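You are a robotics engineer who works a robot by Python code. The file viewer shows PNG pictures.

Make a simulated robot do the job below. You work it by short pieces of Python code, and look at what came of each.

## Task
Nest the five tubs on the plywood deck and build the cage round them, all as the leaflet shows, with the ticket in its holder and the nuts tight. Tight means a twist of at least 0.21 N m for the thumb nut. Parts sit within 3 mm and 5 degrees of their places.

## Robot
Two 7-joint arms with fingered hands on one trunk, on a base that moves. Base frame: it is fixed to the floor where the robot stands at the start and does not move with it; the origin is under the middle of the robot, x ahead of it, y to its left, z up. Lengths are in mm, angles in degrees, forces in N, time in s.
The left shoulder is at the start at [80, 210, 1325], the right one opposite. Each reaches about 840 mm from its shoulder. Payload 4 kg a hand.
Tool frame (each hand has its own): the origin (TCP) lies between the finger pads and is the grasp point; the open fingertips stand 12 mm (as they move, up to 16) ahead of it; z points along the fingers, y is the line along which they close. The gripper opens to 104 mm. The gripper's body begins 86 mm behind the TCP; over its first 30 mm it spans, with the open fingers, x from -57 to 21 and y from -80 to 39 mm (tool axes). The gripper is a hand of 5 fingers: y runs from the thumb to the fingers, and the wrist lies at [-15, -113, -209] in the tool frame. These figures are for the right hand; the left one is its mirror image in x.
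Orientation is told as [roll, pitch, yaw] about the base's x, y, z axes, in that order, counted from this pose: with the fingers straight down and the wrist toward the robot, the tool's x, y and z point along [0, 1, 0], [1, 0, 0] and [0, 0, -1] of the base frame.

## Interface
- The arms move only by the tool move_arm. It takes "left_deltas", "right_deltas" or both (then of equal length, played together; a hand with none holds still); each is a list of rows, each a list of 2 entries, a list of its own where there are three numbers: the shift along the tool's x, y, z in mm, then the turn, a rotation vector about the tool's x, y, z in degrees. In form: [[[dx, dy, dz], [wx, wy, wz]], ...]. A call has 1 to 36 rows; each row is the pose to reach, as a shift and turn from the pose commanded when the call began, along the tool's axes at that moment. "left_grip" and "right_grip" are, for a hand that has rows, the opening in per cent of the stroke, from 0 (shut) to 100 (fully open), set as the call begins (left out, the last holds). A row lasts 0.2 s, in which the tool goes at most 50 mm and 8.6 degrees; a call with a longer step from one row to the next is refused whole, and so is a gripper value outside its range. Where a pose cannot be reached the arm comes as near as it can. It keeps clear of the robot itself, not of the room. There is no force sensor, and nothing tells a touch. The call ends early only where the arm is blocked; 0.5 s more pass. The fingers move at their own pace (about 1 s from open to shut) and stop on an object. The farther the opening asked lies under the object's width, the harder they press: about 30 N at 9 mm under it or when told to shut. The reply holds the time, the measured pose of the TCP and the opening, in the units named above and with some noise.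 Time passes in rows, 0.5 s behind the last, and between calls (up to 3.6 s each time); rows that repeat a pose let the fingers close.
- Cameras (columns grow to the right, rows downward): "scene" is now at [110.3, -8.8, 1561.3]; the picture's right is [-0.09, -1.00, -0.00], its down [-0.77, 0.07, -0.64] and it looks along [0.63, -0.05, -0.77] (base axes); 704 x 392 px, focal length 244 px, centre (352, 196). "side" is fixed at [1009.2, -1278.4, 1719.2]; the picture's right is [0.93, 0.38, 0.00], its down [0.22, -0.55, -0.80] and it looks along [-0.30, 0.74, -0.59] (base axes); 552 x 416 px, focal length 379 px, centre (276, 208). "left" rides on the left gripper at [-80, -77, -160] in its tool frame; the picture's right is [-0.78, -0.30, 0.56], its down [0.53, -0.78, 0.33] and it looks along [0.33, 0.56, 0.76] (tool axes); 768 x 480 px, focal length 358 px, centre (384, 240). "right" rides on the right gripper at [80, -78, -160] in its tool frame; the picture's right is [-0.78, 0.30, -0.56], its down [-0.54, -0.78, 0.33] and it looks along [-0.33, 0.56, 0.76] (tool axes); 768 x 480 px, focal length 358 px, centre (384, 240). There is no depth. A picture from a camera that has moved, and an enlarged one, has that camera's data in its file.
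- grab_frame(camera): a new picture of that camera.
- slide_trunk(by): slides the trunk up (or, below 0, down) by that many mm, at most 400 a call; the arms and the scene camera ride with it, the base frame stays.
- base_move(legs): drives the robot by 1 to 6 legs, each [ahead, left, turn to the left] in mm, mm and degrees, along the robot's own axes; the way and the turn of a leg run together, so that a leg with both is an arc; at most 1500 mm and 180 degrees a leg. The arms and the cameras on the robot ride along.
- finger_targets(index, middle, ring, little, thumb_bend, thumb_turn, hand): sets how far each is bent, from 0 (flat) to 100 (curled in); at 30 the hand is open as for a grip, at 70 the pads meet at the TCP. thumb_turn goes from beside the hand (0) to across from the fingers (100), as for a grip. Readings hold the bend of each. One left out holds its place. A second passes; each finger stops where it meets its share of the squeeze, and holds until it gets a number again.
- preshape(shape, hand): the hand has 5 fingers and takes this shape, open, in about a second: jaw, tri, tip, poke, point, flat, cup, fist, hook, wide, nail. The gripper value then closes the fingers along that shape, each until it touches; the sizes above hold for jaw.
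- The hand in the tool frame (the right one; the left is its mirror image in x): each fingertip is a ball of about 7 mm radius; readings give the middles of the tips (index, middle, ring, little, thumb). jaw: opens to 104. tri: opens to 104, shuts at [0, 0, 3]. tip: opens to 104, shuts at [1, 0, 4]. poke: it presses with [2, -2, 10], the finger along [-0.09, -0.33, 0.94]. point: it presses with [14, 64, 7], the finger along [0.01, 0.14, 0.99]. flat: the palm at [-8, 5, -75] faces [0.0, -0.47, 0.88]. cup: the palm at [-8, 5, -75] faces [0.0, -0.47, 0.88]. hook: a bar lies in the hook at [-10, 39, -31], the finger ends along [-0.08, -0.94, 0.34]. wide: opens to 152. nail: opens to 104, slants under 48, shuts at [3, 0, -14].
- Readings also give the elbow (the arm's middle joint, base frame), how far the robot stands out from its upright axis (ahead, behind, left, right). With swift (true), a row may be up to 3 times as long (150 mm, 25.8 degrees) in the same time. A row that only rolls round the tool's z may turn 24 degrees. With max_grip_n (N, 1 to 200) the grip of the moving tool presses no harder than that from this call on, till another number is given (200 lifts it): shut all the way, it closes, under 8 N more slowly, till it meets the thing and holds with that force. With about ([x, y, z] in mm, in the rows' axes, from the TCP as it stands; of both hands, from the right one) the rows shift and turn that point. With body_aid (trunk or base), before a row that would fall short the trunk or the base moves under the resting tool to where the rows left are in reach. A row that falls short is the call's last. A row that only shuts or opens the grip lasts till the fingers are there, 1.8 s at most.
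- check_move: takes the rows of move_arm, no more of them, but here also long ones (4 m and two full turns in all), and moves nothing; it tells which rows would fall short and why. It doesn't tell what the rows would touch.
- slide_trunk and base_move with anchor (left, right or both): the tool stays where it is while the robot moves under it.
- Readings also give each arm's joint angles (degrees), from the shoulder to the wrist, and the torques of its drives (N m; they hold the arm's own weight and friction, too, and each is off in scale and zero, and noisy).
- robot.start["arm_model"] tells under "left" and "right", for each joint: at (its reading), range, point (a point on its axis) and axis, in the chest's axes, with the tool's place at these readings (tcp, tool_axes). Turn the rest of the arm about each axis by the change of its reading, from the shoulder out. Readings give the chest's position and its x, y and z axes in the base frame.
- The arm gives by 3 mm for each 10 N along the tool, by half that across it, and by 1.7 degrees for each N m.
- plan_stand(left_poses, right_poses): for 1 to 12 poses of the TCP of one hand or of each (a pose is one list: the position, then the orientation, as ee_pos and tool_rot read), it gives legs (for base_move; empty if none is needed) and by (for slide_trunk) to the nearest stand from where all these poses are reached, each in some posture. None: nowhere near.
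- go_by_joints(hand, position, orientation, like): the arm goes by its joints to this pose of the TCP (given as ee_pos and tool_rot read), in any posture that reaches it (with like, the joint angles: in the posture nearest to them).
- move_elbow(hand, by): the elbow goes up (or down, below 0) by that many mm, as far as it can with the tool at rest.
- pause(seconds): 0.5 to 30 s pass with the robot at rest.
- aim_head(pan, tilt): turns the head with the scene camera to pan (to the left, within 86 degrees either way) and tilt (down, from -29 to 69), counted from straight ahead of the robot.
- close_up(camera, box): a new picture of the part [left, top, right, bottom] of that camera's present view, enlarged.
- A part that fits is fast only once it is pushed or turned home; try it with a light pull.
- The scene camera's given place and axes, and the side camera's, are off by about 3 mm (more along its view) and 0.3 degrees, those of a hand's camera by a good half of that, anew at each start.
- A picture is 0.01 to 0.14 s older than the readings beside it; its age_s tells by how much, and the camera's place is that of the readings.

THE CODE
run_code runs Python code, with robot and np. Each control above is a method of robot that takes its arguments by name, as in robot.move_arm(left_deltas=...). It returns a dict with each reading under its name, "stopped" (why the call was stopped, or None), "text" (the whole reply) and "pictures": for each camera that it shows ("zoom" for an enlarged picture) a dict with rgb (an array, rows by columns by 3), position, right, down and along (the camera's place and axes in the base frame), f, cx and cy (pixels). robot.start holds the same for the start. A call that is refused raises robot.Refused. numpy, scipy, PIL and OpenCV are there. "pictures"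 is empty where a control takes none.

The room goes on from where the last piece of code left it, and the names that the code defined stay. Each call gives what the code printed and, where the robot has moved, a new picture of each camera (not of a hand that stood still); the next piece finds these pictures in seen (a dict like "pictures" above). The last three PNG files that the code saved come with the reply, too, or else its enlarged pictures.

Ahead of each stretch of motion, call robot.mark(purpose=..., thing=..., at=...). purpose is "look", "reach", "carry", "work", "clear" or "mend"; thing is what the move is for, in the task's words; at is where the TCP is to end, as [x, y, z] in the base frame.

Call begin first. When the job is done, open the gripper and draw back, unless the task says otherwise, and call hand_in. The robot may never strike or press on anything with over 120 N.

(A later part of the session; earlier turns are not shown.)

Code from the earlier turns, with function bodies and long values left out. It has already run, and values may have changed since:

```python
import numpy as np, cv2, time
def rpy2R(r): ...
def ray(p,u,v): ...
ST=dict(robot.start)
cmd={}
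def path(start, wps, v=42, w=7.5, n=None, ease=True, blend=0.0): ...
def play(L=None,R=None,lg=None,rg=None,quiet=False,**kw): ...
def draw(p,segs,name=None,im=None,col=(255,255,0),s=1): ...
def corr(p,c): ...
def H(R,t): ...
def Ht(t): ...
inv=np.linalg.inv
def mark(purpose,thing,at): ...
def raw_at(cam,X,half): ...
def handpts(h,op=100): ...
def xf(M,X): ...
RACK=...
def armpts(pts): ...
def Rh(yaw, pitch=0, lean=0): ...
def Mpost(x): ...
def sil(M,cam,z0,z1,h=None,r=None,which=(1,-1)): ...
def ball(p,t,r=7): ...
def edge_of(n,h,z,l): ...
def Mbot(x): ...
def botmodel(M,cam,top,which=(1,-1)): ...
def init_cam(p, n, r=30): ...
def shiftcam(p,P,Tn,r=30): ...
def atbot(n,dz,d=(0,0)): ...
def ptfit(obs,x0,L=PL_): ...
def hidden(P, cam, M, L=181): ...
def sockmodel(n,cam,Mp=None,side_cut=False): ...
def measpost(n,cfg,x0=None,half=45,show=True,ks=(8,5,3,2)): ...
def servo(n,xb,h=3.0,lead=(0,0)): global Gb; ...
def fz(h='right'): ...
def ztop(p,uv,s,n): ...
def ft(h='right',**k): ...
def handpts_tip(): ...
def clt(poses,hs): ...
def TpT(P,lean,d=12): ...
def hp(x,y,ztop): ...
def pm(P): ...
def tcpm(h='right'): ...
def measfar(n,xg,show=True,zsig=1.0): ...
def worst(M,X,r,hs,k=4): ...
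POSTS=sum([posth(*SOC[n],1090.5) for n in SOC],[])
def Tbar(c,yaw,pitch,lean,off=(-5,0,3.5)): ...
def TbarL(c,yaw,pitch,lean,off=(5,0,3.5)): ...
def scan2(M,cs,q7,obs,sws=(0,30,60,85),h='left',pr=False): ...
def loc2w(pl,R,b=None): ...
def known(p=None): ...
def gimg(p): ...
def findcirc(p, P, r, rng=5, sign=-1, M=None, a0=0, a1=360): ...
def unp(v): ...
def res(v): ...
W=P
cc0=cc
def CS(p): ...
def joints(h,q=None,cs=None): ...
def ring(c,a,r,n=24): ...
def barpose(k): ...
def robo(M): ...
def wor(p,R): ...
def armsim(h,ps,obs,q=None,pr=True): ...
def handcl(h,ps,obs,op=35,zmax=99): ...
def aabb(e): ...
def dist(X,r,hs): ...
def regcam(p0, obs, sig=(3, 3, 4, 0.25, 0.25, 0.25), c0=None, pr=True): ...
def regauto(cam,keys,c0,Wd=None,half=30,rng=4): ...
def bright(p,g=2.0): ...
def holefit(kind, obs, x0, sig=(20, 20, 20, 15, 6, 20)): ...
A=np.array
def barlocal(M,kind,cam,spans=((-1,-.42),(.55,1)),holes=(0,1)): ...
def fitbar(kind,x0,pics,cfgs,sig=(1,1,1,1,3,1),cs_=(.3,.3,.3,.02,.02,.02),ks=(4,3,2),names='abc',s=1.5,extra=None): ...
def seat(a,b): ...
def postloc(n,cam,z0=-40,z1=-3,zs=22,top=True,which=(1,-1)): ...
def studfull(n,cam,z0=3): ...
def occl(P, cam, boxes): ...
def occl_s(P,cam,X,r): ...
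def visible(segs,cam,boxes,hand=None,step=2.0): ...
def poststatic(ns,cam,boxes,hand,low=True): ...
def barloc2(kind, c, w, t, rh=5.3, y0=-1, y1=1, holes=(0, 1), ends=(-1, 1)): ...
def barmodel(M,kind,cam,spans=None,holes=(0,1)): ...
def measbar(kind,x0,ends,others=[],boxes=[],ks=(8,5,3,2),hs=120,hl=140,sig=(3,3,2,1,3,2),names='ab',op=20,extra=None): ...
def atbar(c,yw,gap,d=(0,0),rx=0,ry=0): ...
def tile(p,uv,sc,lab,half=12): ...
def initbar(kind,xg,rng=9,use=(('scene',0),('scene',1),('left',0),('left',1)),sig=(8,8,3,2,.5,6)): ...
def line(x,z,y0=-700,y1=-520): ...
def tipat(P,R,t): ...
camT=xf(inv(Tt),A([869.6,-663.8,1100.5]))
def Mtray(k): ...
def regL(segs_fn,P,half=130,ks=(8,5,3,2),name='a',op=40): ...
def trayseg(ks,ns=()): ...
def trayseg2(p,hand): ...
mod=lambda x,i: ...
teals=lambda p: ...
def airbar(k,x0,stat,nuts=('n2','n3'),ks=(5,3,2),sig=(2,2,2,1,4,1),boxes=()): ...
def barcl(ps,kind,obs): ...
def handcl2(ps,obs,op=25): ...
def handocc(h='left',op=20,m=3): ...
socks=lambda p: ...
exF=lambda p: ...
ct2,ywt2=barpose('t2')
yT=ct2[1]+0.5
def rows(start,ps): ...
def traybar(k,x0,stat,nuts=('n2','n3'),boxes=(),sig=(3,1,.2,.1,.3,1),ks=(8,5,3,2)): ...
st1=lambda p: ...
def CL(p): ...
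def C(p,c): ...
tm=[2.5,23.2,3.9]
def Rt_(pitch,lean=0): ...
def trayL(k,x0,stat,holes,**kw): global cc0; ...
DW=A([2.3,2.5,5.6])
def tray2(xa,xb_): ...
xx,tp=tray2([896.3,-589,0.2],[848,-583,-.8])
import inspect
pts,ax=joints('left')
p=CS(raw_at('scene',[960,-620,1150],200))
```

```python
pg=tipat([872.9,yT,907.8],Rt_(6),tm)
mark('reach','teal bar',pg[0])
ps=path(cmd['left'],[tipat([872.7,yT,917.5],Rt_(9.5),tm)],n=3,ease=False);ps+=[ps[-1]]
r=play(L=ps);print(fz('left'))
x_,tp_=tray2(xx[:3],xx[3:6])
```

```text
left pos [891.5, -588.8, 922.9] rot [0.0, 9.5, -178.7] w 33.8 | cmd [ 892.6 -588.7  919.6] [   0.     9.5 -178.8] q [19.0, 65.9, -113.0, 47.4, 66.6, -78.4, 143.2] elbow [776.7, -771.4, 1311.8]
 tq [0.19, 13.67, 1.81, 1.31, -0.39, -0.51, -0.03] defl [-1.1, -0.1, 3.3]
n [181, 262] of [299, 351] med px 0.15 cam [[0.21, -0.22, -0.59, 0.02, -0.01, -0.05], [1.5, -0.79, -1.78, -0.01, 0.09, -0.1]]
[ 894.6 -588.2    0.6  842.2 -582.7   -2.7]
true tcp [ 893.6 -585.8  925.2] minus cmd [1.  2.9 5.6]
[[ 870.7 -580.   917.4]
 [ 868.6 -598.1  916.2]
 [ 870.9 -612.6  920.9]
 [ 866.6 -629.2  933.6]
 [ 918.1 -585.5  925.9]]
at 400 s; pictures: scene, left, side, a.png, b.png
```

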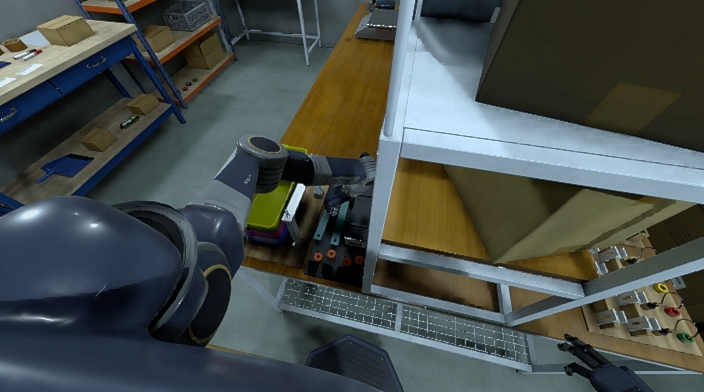

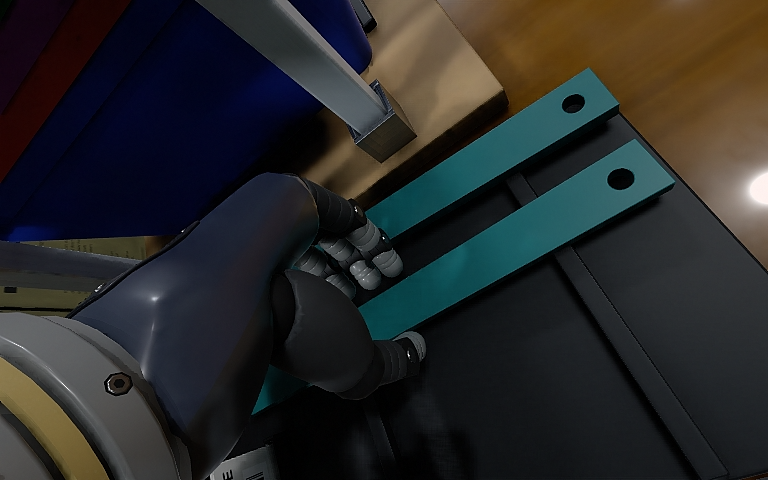

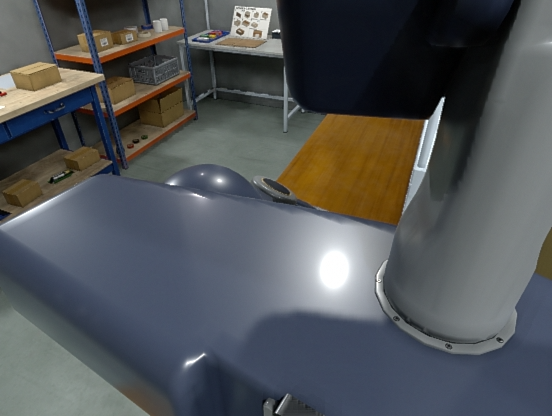

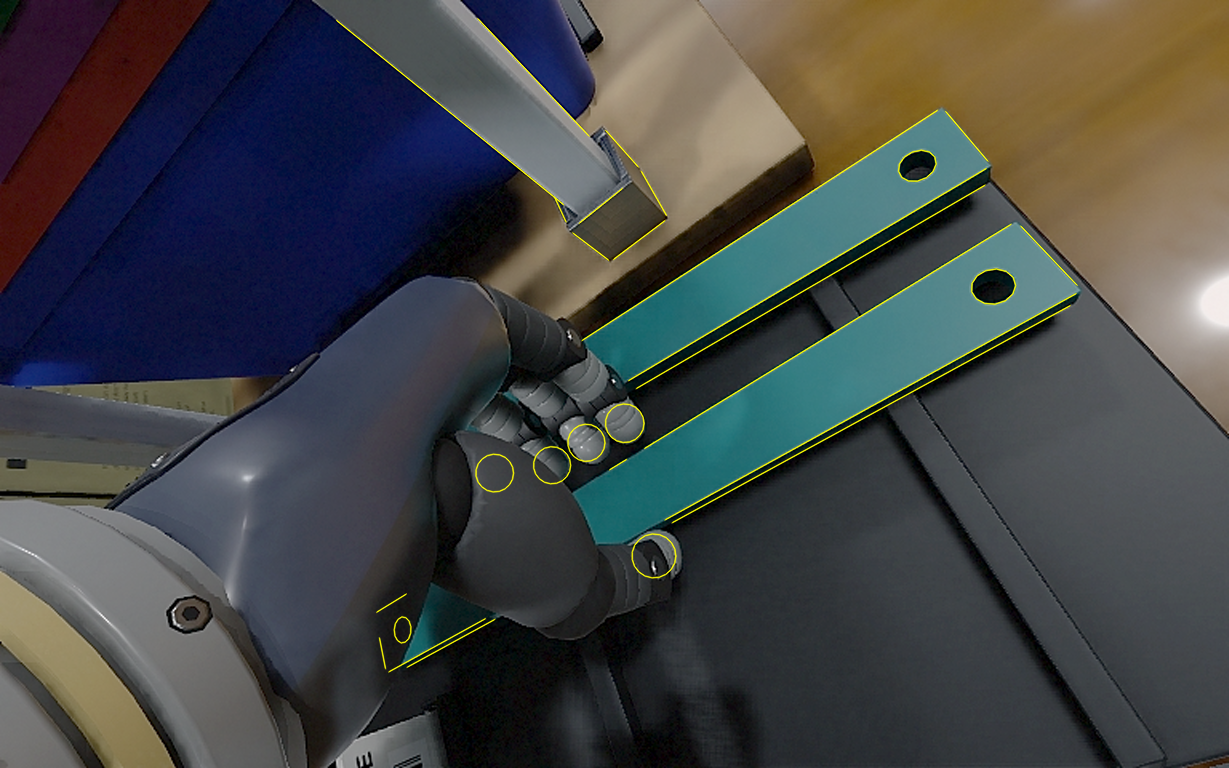

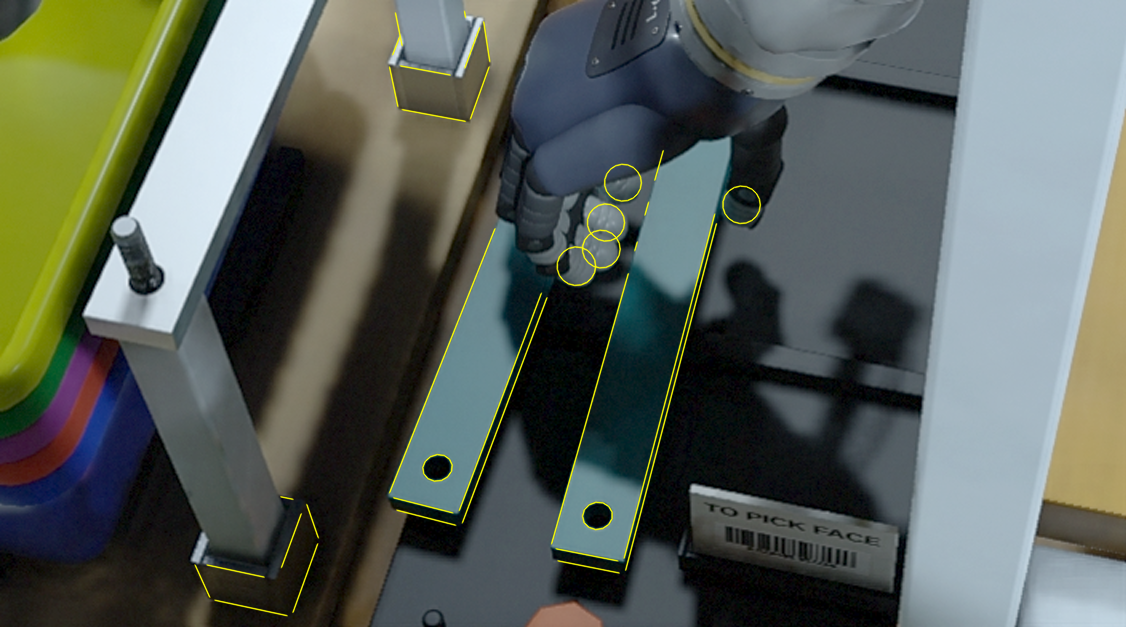

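```python
xx=x_.copy()
pg=tipat([873.8,yT,906.8],Rt_(6),tm)
mark('reach','teal bar',pg[0])
ps=path(cmd['left'],[pg],n=4,ease=True)
r=play(L=ps);print(fz('left'))
x_,tp_=tray2(xx[:3],xx[3:6])
```

```text
left pos [890.1, -589.5, 917.1] rot [0.1, 4.5, -178.4] w 34.1 | cmd [ 894.1 -588.7  907.5] [   0.     6.  -178.8] q [13.6, 64.4, -113.0, 40.6, 66.2, -80.7, 142.8] elbow [801.2, -771.0, 1299.9]
 tq [-1.41, 8.16, 1.65, 0.98, 0.45, 2.31, -0.07] defl [-4.0, -0.8, 9.6]
n [192, 275] of [308, 327] med px 0.17 cam [[0.4, -0.32, -0.73, 0.02, -0.01, -0.05], [1.33, -1.7, -0.92, -0.01, 0.11, 0.04]]
[ 894.7 -588.3    0.6  842.4 -582.6   -2.6]
true tcp [ 892.6 -585.2  920.3] minus cmd [-1.5  3.5 12.8]
[[ 869.  -579.6  914.5]
 [ 869.8 -597.2  915.4]
 [ 869.8 -612.2  918.1]
 [ 866.7 -628.7  931.2]
 [ 917.1 -584.7  918.9]]
at 402 s; pictures: scene, left, side, a.png, b.png
```

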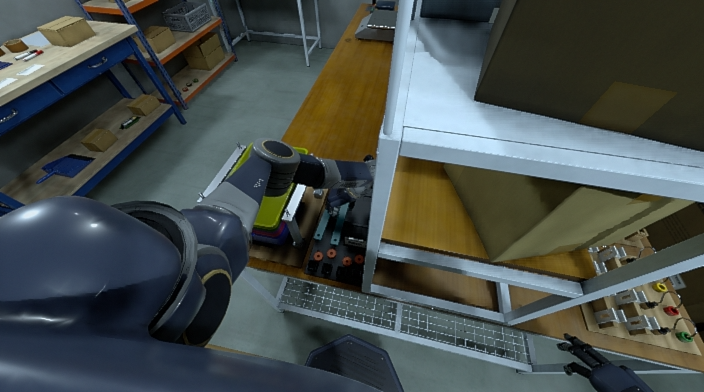

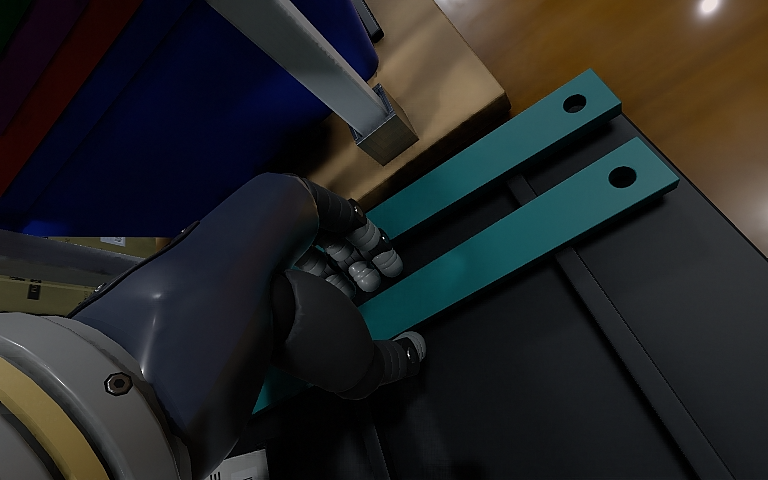

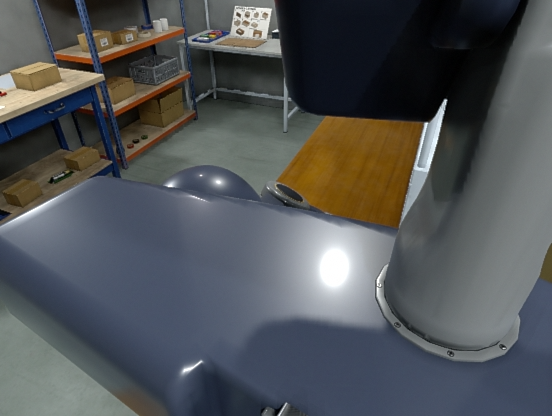

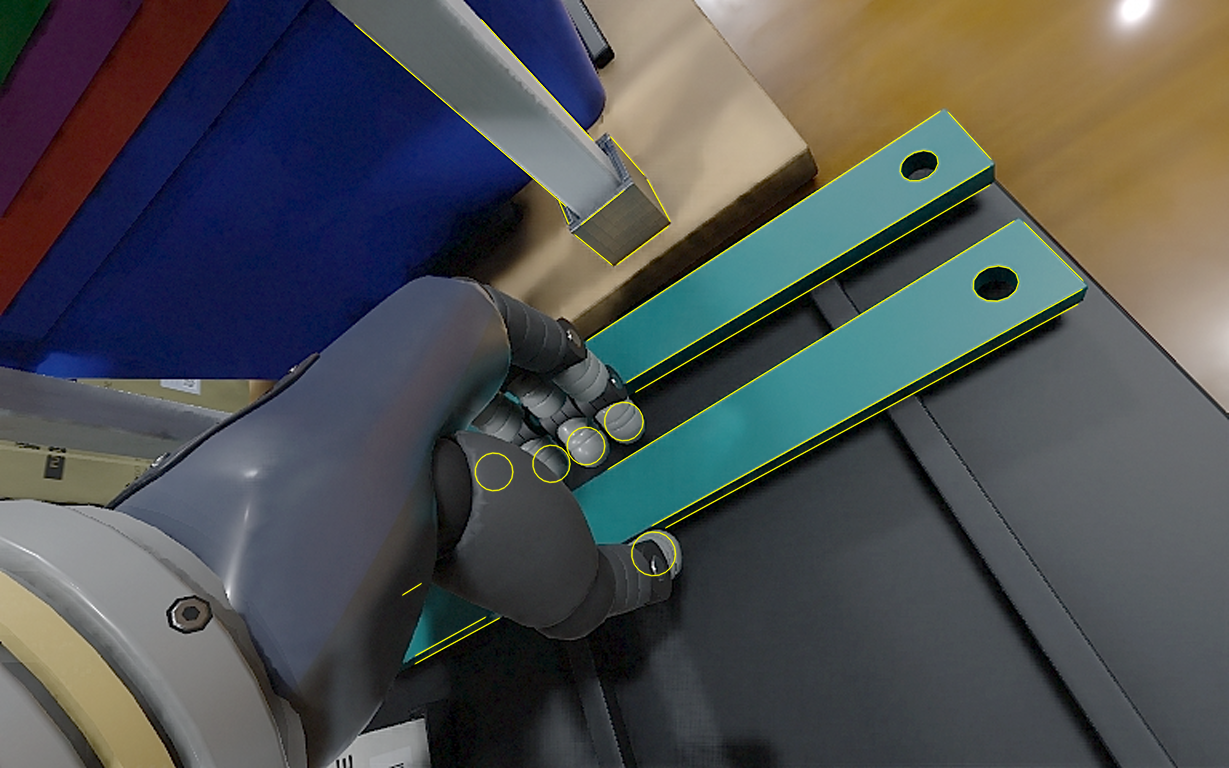

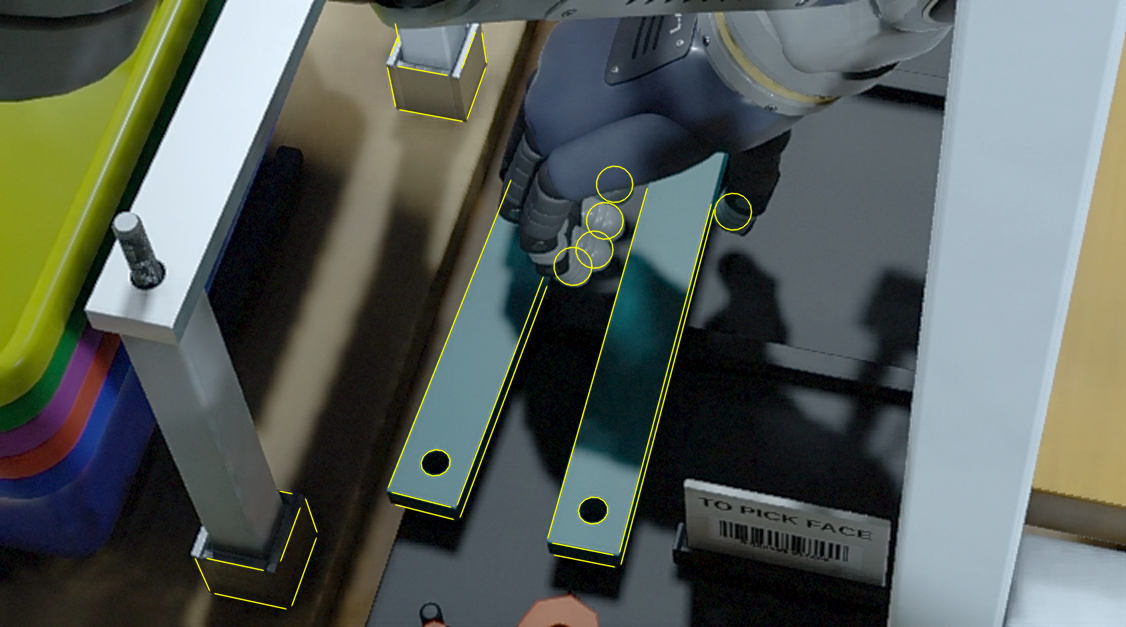

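```python
print(ST['left_fingertips'],ST['left_bend'])
P=A([866,-598,918.])
pa=CS(raw_at('scene',P,40));pb=corr(C(raw_at('left',P,40),'left'),cc0['left'])
ed=[xf(Mbot(np.r_[x_[3],x_[4],909.2,0,0,x_[5]]),A([[13,-60,5],[13,40,5.]])),xf(Mbot(np.r_[x_[0],x_[1],909.2,0,0,x_[2]]),A([[-13,-60,5],[-13,40,5.]]))]
draw(bright(pa,1.5),ed,'a.png',s=1.7);draw(bright(pb,1.5),ed+[ball(pb,t) for t in tp_],'b.png',s=1.7)
```

```text
[[-6.3, 23.8, 3.9], [11.3, 23.5, 3.1], [26.3, 23.7, 0.4], [42.8, 26.2, -12.9], [0.2, -24.3, 3.3]] [57.0, 58.0, 58.0, 58.0, 57.0, 100.0]
at 402 s; pictures: a.png, b.png
```

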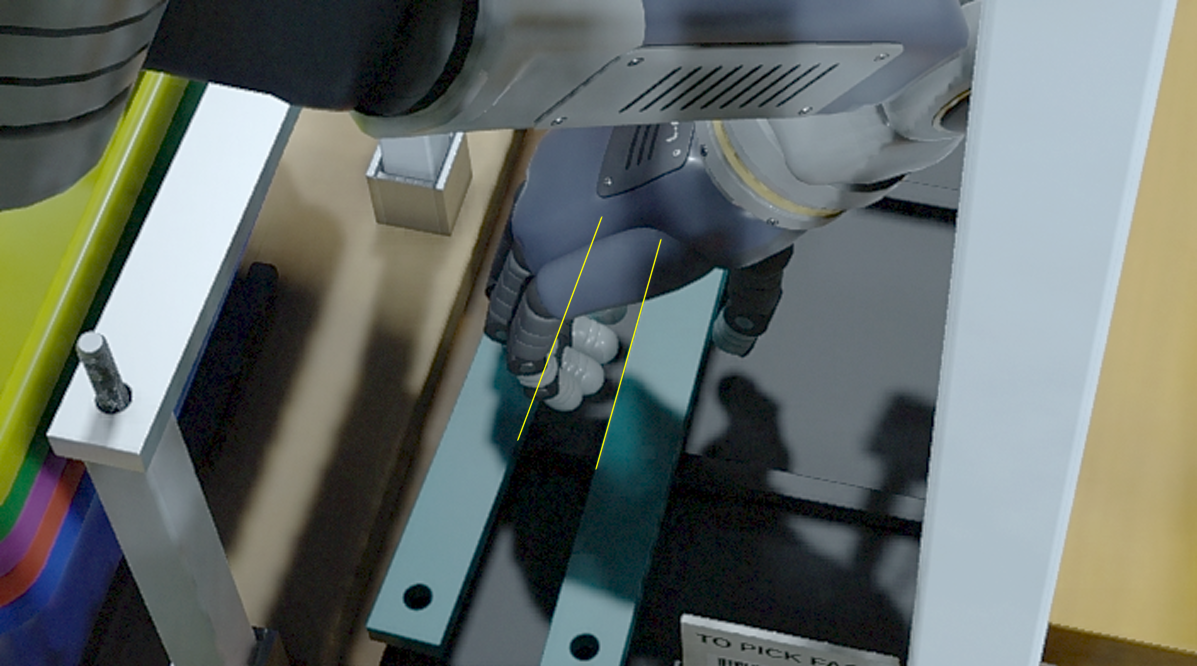

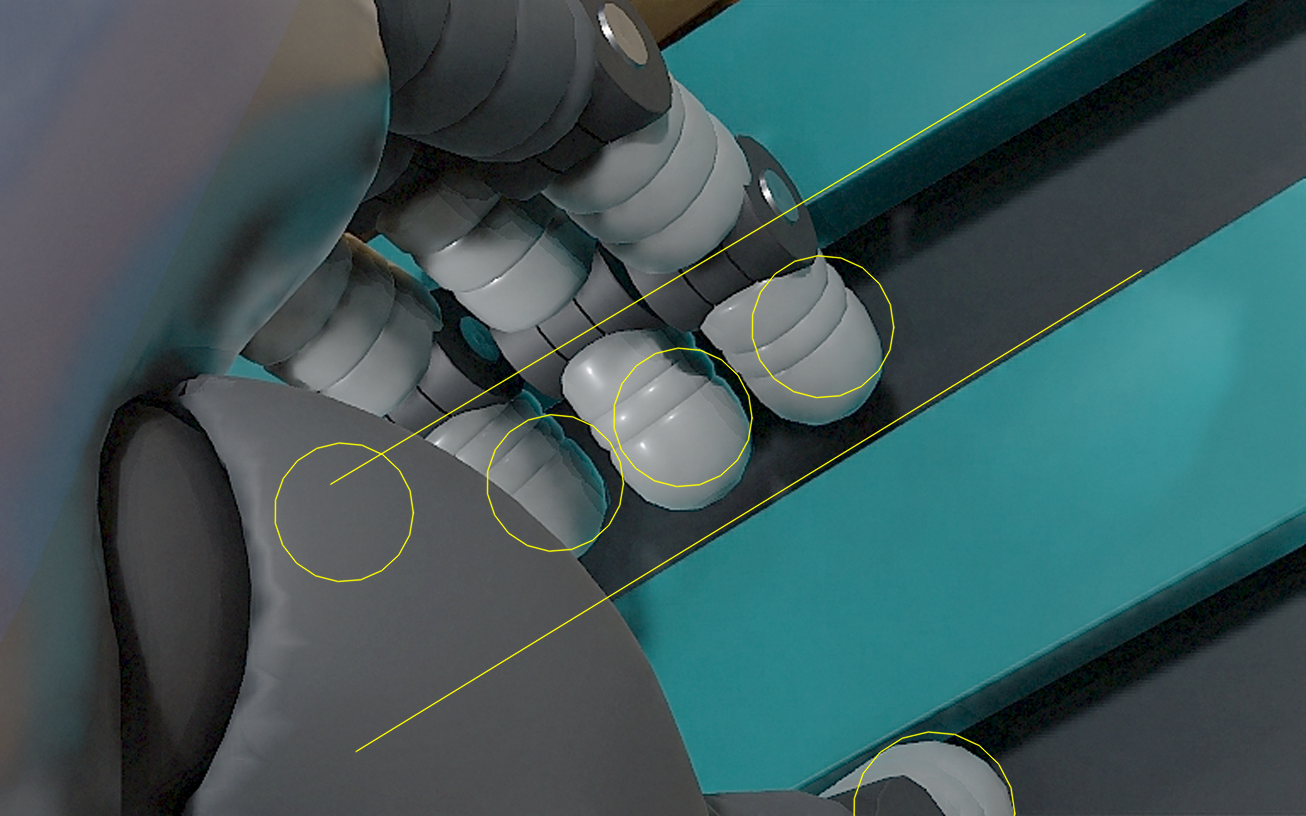

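```python
Mw=H(rpy2R(ST['left_tool_rot']),pb['position']-rpy2R(ST['left_tool_rot'])@camT)
def onx(p,u,v,xt,M):
    o,d=ray(p,u,v);o=xf(inv(M),o);d=M[:3,:3].T@d;return o+d*(xt-o[0])/d[0]
for nm,uv,xt in(('DIP',(780,195),-14.5),('PIP',(623,35),-14.5),('tipI',(813,358),-6.3),('tipM',(682,442),11.2),('ringDIP',(480,338),18.5)):
    for dx in(-1.5,0,1.5):
        X=onx(pb,uv[0]/1.7,uv[1]/1.7,xt+dx,Mw);print(nm,X.round(1),xf(Mw,X).round(1))
```

```text
DIP [-16.   29.1 -12. ] [ 862.8 -572.3  929.4]
DIP [-14.5  31.7  -8.5] [ 860.5 -573.8  925.7]
DIP [-13.   34.2  -5. ] [ 858.3 -575.4  922.1]
PIP [-16.   38.9 -31.7] [ 851.5 -572.5  948.3]
PIP [-14.5  41.6 -28.7] [ 849.  -574.1  945.1]
PIP [-13.   44.4 -25.6] [ 846.5 -575.7  941.9]
tipI [-7.8 19.8  0.2] [ 873.2 -580.2  918. ]
tipI [-6.3 21.9  3.5] [ 871.4 -581.8  914.6]
tipI [-4.8 24.   6.9] [ 869.7 -583.3  911.1]
tipM [ 9.7 21.1  2. ] [ 872.5 -597.7  916.2]
tipM [11.2 22.8  4.7] [ 871.1 -599.3  913.3]
tipM [12.7 24.5  7.4] [ 869.6 -600.8  910.5]
ringDIP [ 17.   32.1 -16.8] [ 860.3 -605.3  934.1]
ringDIP [ 18.5  33.8 -14.6] [ 858.8 -606.9  931.7]
ringDIP [ 20.   35.5 -12.3] [ 857.3 -608.4  929.3]
at 402 s; pictures: none, as the robot has not moved
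```

```python
xx=x_.copy()
R6=Rt_(6)
w1=tipat([870.8,yT,916.8],R6,tm);w2=tipat([875.0,yT,913.0],R6,tm);w3=tipat([882.5,yT,912.6],R6,tm)
mark('work','teal bar',w3[0])
ps=path(cmd['left'],[w1],n=2,ease=False);ps+=[ps[-1]];ps+=path(w1,[w2],n=2,ease=False)+path(w2,[w3],n=4)
armsim('left',ps,RACK)
r=play(L=ps);print(fz('left'))
x0_=xx.copy();x0_[0]+=6
x_,tp_=tray2(x0_[:3],x0_[3:6])
```

```text
[(32, -4), (31, -6), (30, -6), (29, -7), (28, -7), (28, -7), (27, -9), (27, -10), (26, -10)] [ 12.  52. -76.  38.  32. -89. 134.] elbow [ 809. -815. 1236.] wrist [ 996. -599. 1139.]
left pos [902.2, -589.3, 915.7] rot [-0.1, 6.0, -178.4] w 33.8 | cmd [ 902.8 -588.7  913.3] [   0.     6.  -178.8] q [13.4, 64.2, -112.0, 41.7, 65.8, -80.5, 143.6] elbow [801.7, -770.7, 1299.9]
 tq [-0.8, 14.29, 1.65, 1.17, -0.37, -0.53, 0.0] defl [-0.6, -0.6, 2.4]
n [201, 267] of [312, 343] med px 0.14 cam [[0.2, -0.19, -0.58, 0.01, -0.01, -0.02], [1.72, -1.27, -1.51, -0.02, 0.07, -0.0]]
[ 900.3 -588.3    1.5  842.4 -582.6   -2.7]
true tcp [ 905.1 -585.9  917.3] minus cmd [2.2 2.7 4. ]
[[ 881.6 -580.3  911. ]
 [ 882.8 -597.7  911. ]
 [ 882.3 -612.9  914.4]
 [ 878.9 -629.5  927.3]
 [ 929.6 -585.4  916.6]]
at 404 s; pictures: scene, left, side, a.png, b.png
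```

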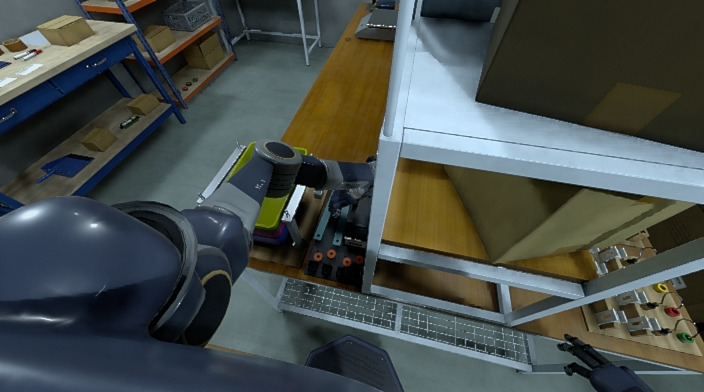

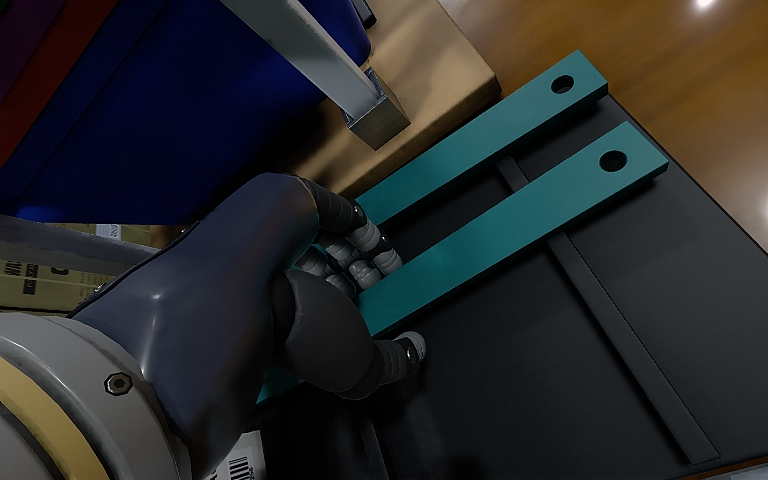

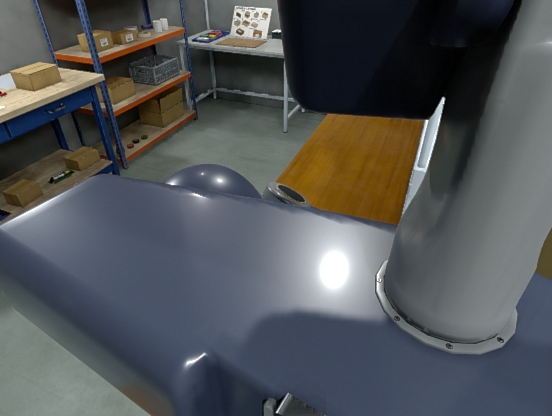

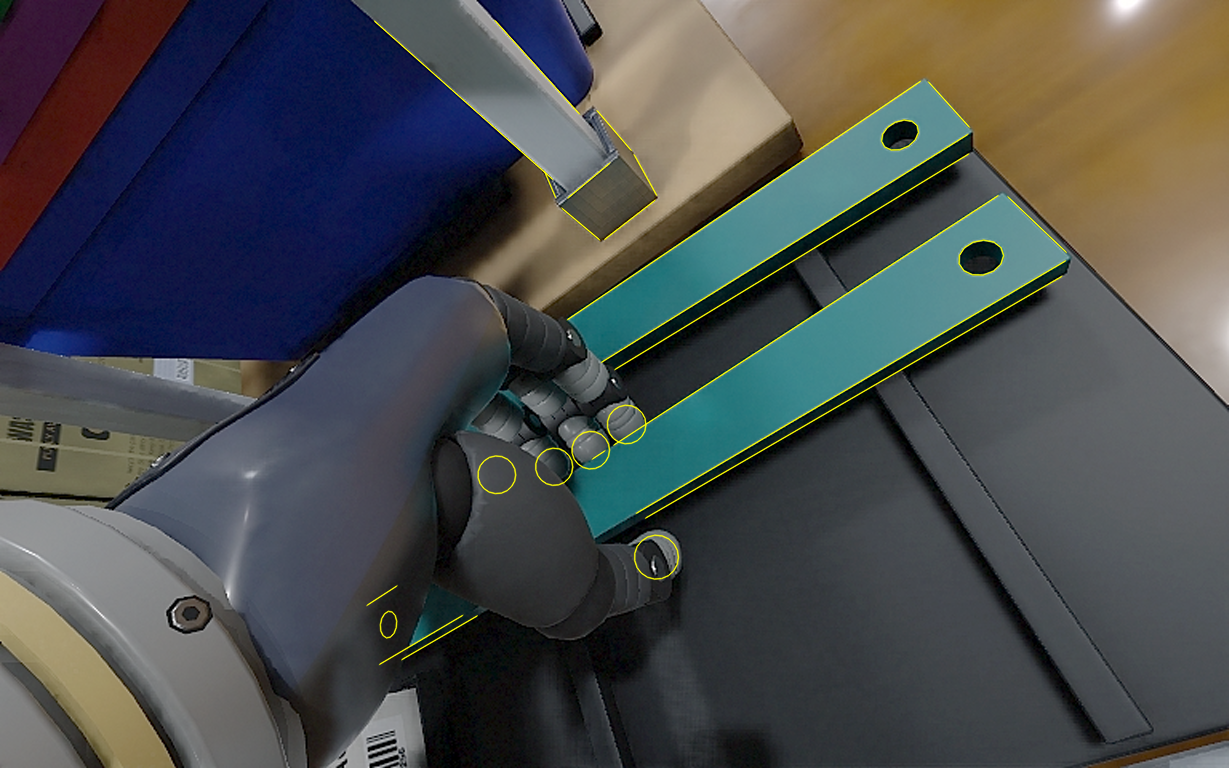

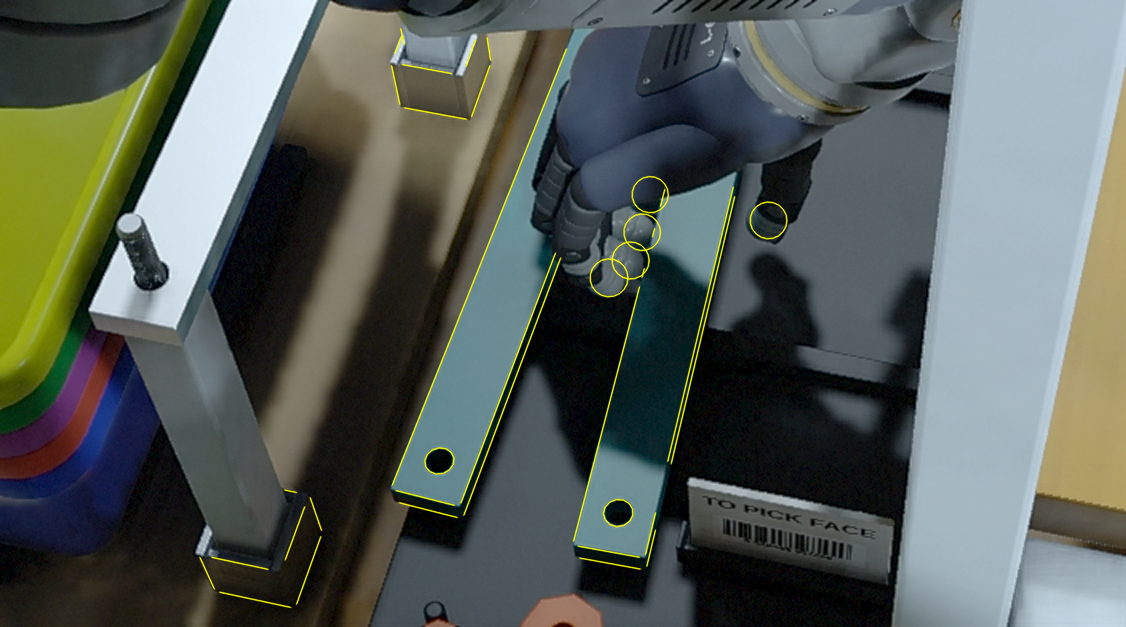

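```python
xx=x_.copy()
pg=tipat([880.8,yT,907.3],Rh(181.5+0.6,6),tm)
mark('reach','teal bar',pg[0])
ps=path(cmd['left'],[tipat([881.0,yT,911.5],R6,tm),pg],n=3,ease=False)
r=play(L=ps);print(fz('left'))
d=np.array(ST['left_ee_pos'])-cmd['left'][0]
if d[2]<4.5 and ST['left_joint torques'][5]<0.6:
    ft('left',index=72,middle=70,thumb_bend=74);print(fz('left'))
x0_=xx.copy();x0_[0]+=2
x_,tp_=tray2(x0_[:3],x0_[3:6])
```

```text
left pos [898.3, -589.6, 911.1] rot [0.0, 5.8, -178.1] w 32.4 | cmd [ 901.1 -588.3  908. ] [   0.     6.  -177.9] q [13.0, 63.5, -111.7, 40.1, 65.7, -80.0, 143.2] elbow [803.7, -772.3, 1297.0]
 tq [-0.17, 14.24, 1.63, 0.95, -0.44, -0.73, -0.03] defl [-2.8, -1.3, 3.1]
[53.0, 55.0, 57.0, 58.0, 73.0, 100.0] [[-6.9, 26.0, 7.2], [11.8, 24.7, 6.5], [26.8, 25.3, -0.7], [42.8, 26.2, -12.9], [-1.1, -10.2, 4.6]] 20.9
 tq [0.02, 10.38, 0.55, 0.02, -0.02, -0.42, -0.02] defl [-1.1, 1.0, 5.3]
n [158, 154] of [306, 333] med px 0.14 cam [[0.12, -0.22, -0.05, 0.02, -0.01, -0.04], [1.79, 0.6, -1.39, -0.02, 0.04, -0.04]]
[ 902.1 -586.5    1.3  842.3 -582.5   -2.8]
true tcp [ 903.  -584.3  915.7] minus cmd [1.9 4.  7.7]
[[ 877.6 -578.2  906.1]
 [ 879.4 -596.9  906.8]
 [ 878.6 -611.9  913.9]
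 [ 877.  -628.   925.9]
 [ 913.5 -582.9  912.1]]
at 407 s; pictures: scene, left, side, a.png, b.png
```

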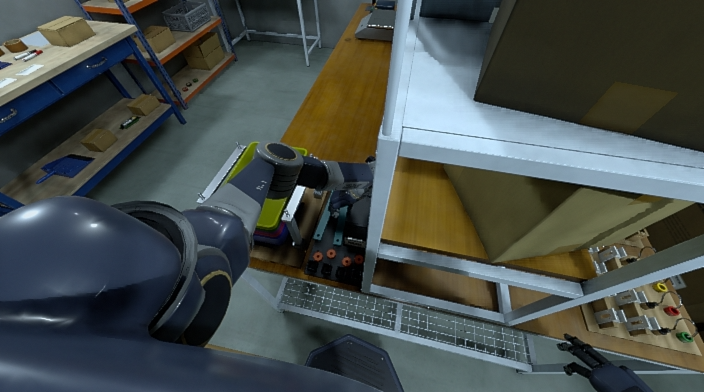

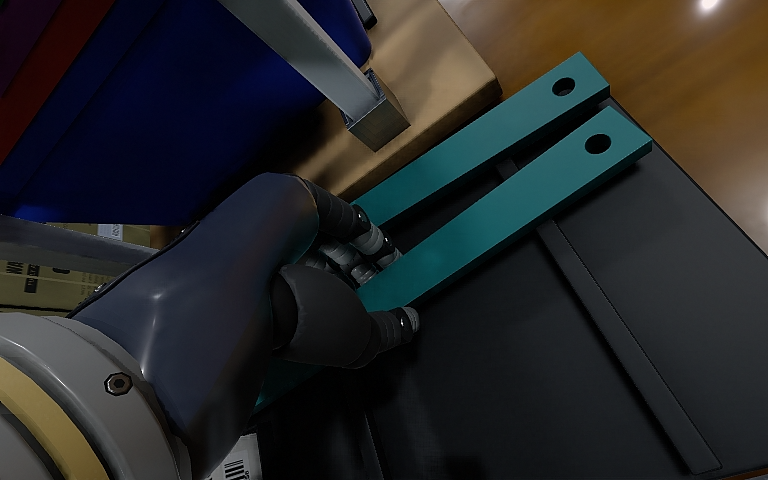

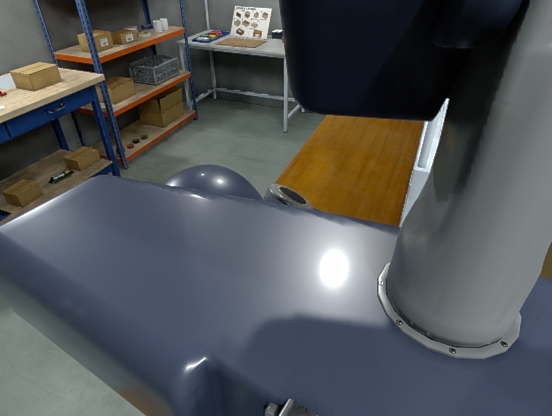

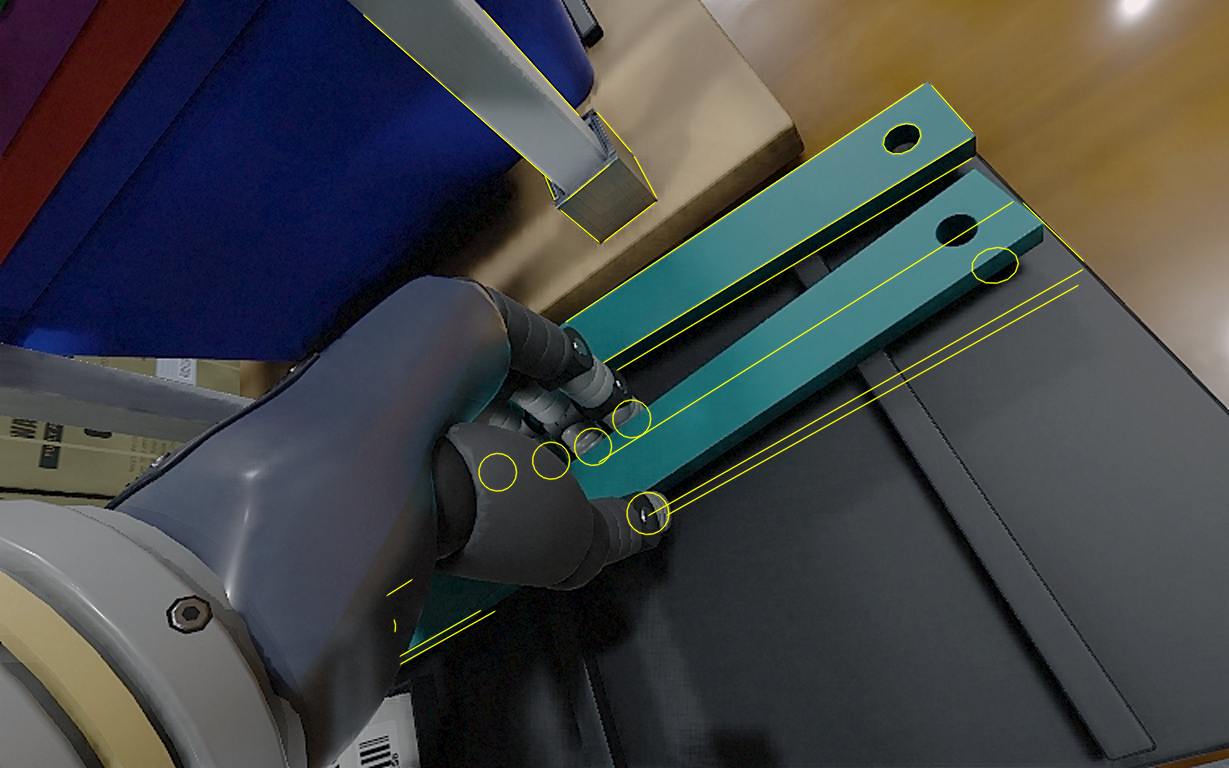

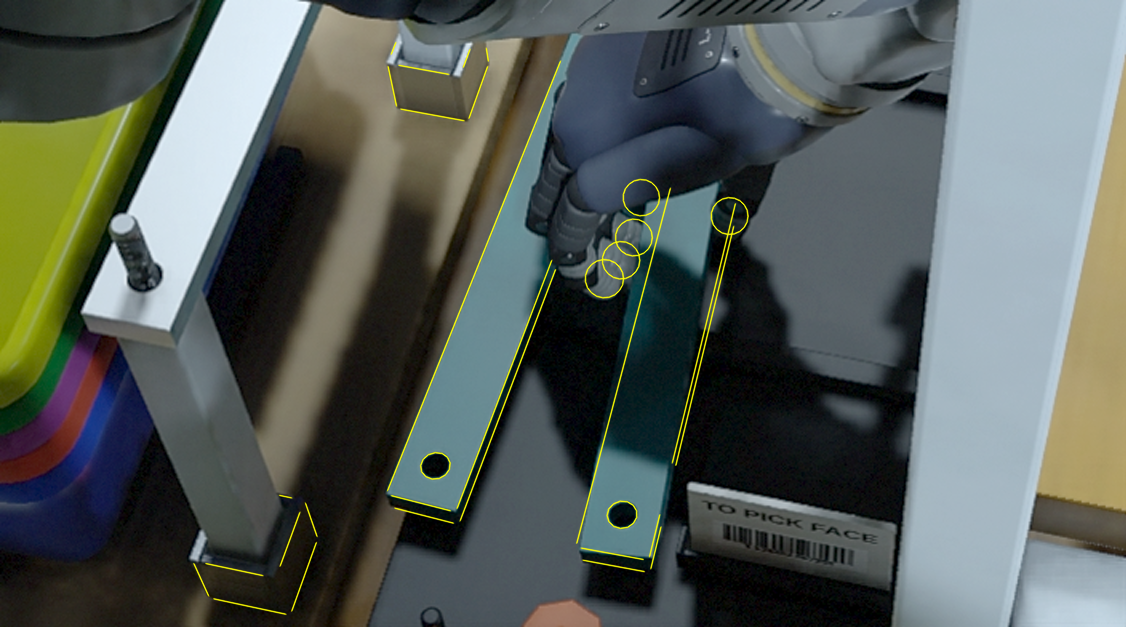

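```python
xb=initbar('t',A([895.,-587,910,0,-3,5]),rng=9)
print(xb.round(2))
stat=lambda p:socks(p)+sil(Ht([*W['FL'][:2],1090.5]),p,-145,-20)+barmodel(Mbot(np.r_[xx[3],xx[4],909.2,0,0,xx[5]]),'t',p)
xb=airbar('t',xb,stat,nuts=('n0','n1'),sig=(2,2,2,1,8,1))
```

```text
[-8.  -2.1  0.8  7.2  7.4  1.  -4.6 -1.4  0.3 -0.3  0.8  1.3 -0.  -0.2]
[ 897.8 -589.3  912.3    2.6   -3.     3.8]
n [188, 221] of [348, 336] med px 0.17 cam [[0.29, -0.19, -0.35, 0.02, -0.01, -0.07], [1.58, 0.35, -1.67, -0.1, 0.08, -0.05]]
[ 896.2 -587.5  911.1    1.3   -0.4    4.1] [0.4 0.5 0.9 0.4 1.9 0.2]
true tcp minus cmd [1.8 4.  8.1]
tips in bar [[-18.1, 10.6, -4.7], [-17.6, -8.1, -3.6], [-19.5, -23.0, 3.8], [-22.1, -38.6, 16.2], [17.5, 3.4, 1.2]]
at 407 s; pictures: c.png, a.png, b.png
```

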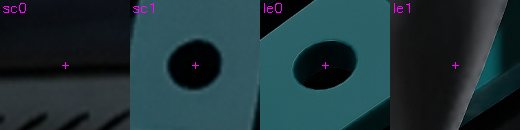

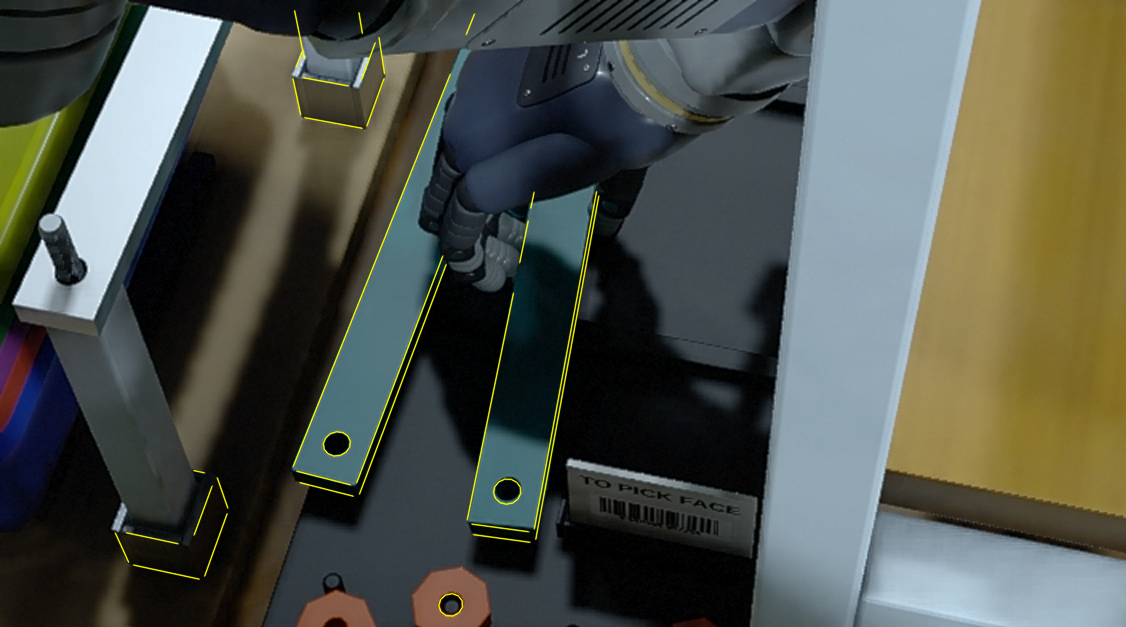

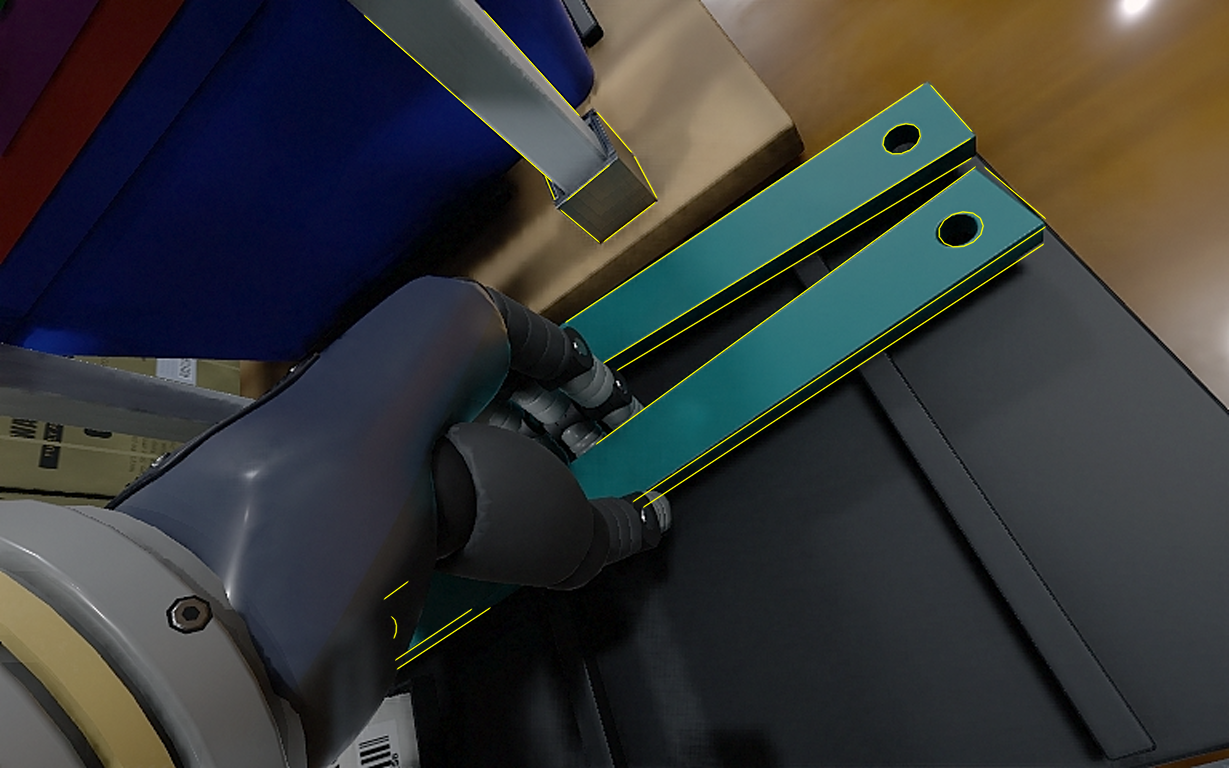

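```python
x1=xb.copy();x1[4]=-10;x1[2]+=0.5
xb2=airbar('t',x1,stat,nuts=('n0','n1'),sig=(2,2,2,1,6,1),ks=(4,3,2))
M=Mbot(xb2);Pq=xf(M,A([0,130,0.]));pb=corr(C(raw_at('left',Pq,40),'left'),cc0['left'])
draw(bright(pb,1.5),[],'c.png',s=1.2)
```

```text
n [211, 275] of [341, 335] med px 0.13 cam [[0.29, -0.21, -0.58, 0.02, -0.01, -0.06], [1.46, 0.39, -1.32, -0.06, 0.13, -0.03]]
[ 895.6 -587.6  910.3   -0.    -3.6    4.7] [0.3 0.3 0.8 0.2 0.8 0.1]
true tcp minus cmd [1.6 3.8 7.9]
tips in bar [[-17.7, 10.7, -2.9], [-17.4, -8.1, -2.2], [-19.0, -23.0, 5.0], [-21.1, -38.9, 17.1], [18.0, 3.1, 0.9]]
at 407 s; pictures: a.png, b.png, c.png
```

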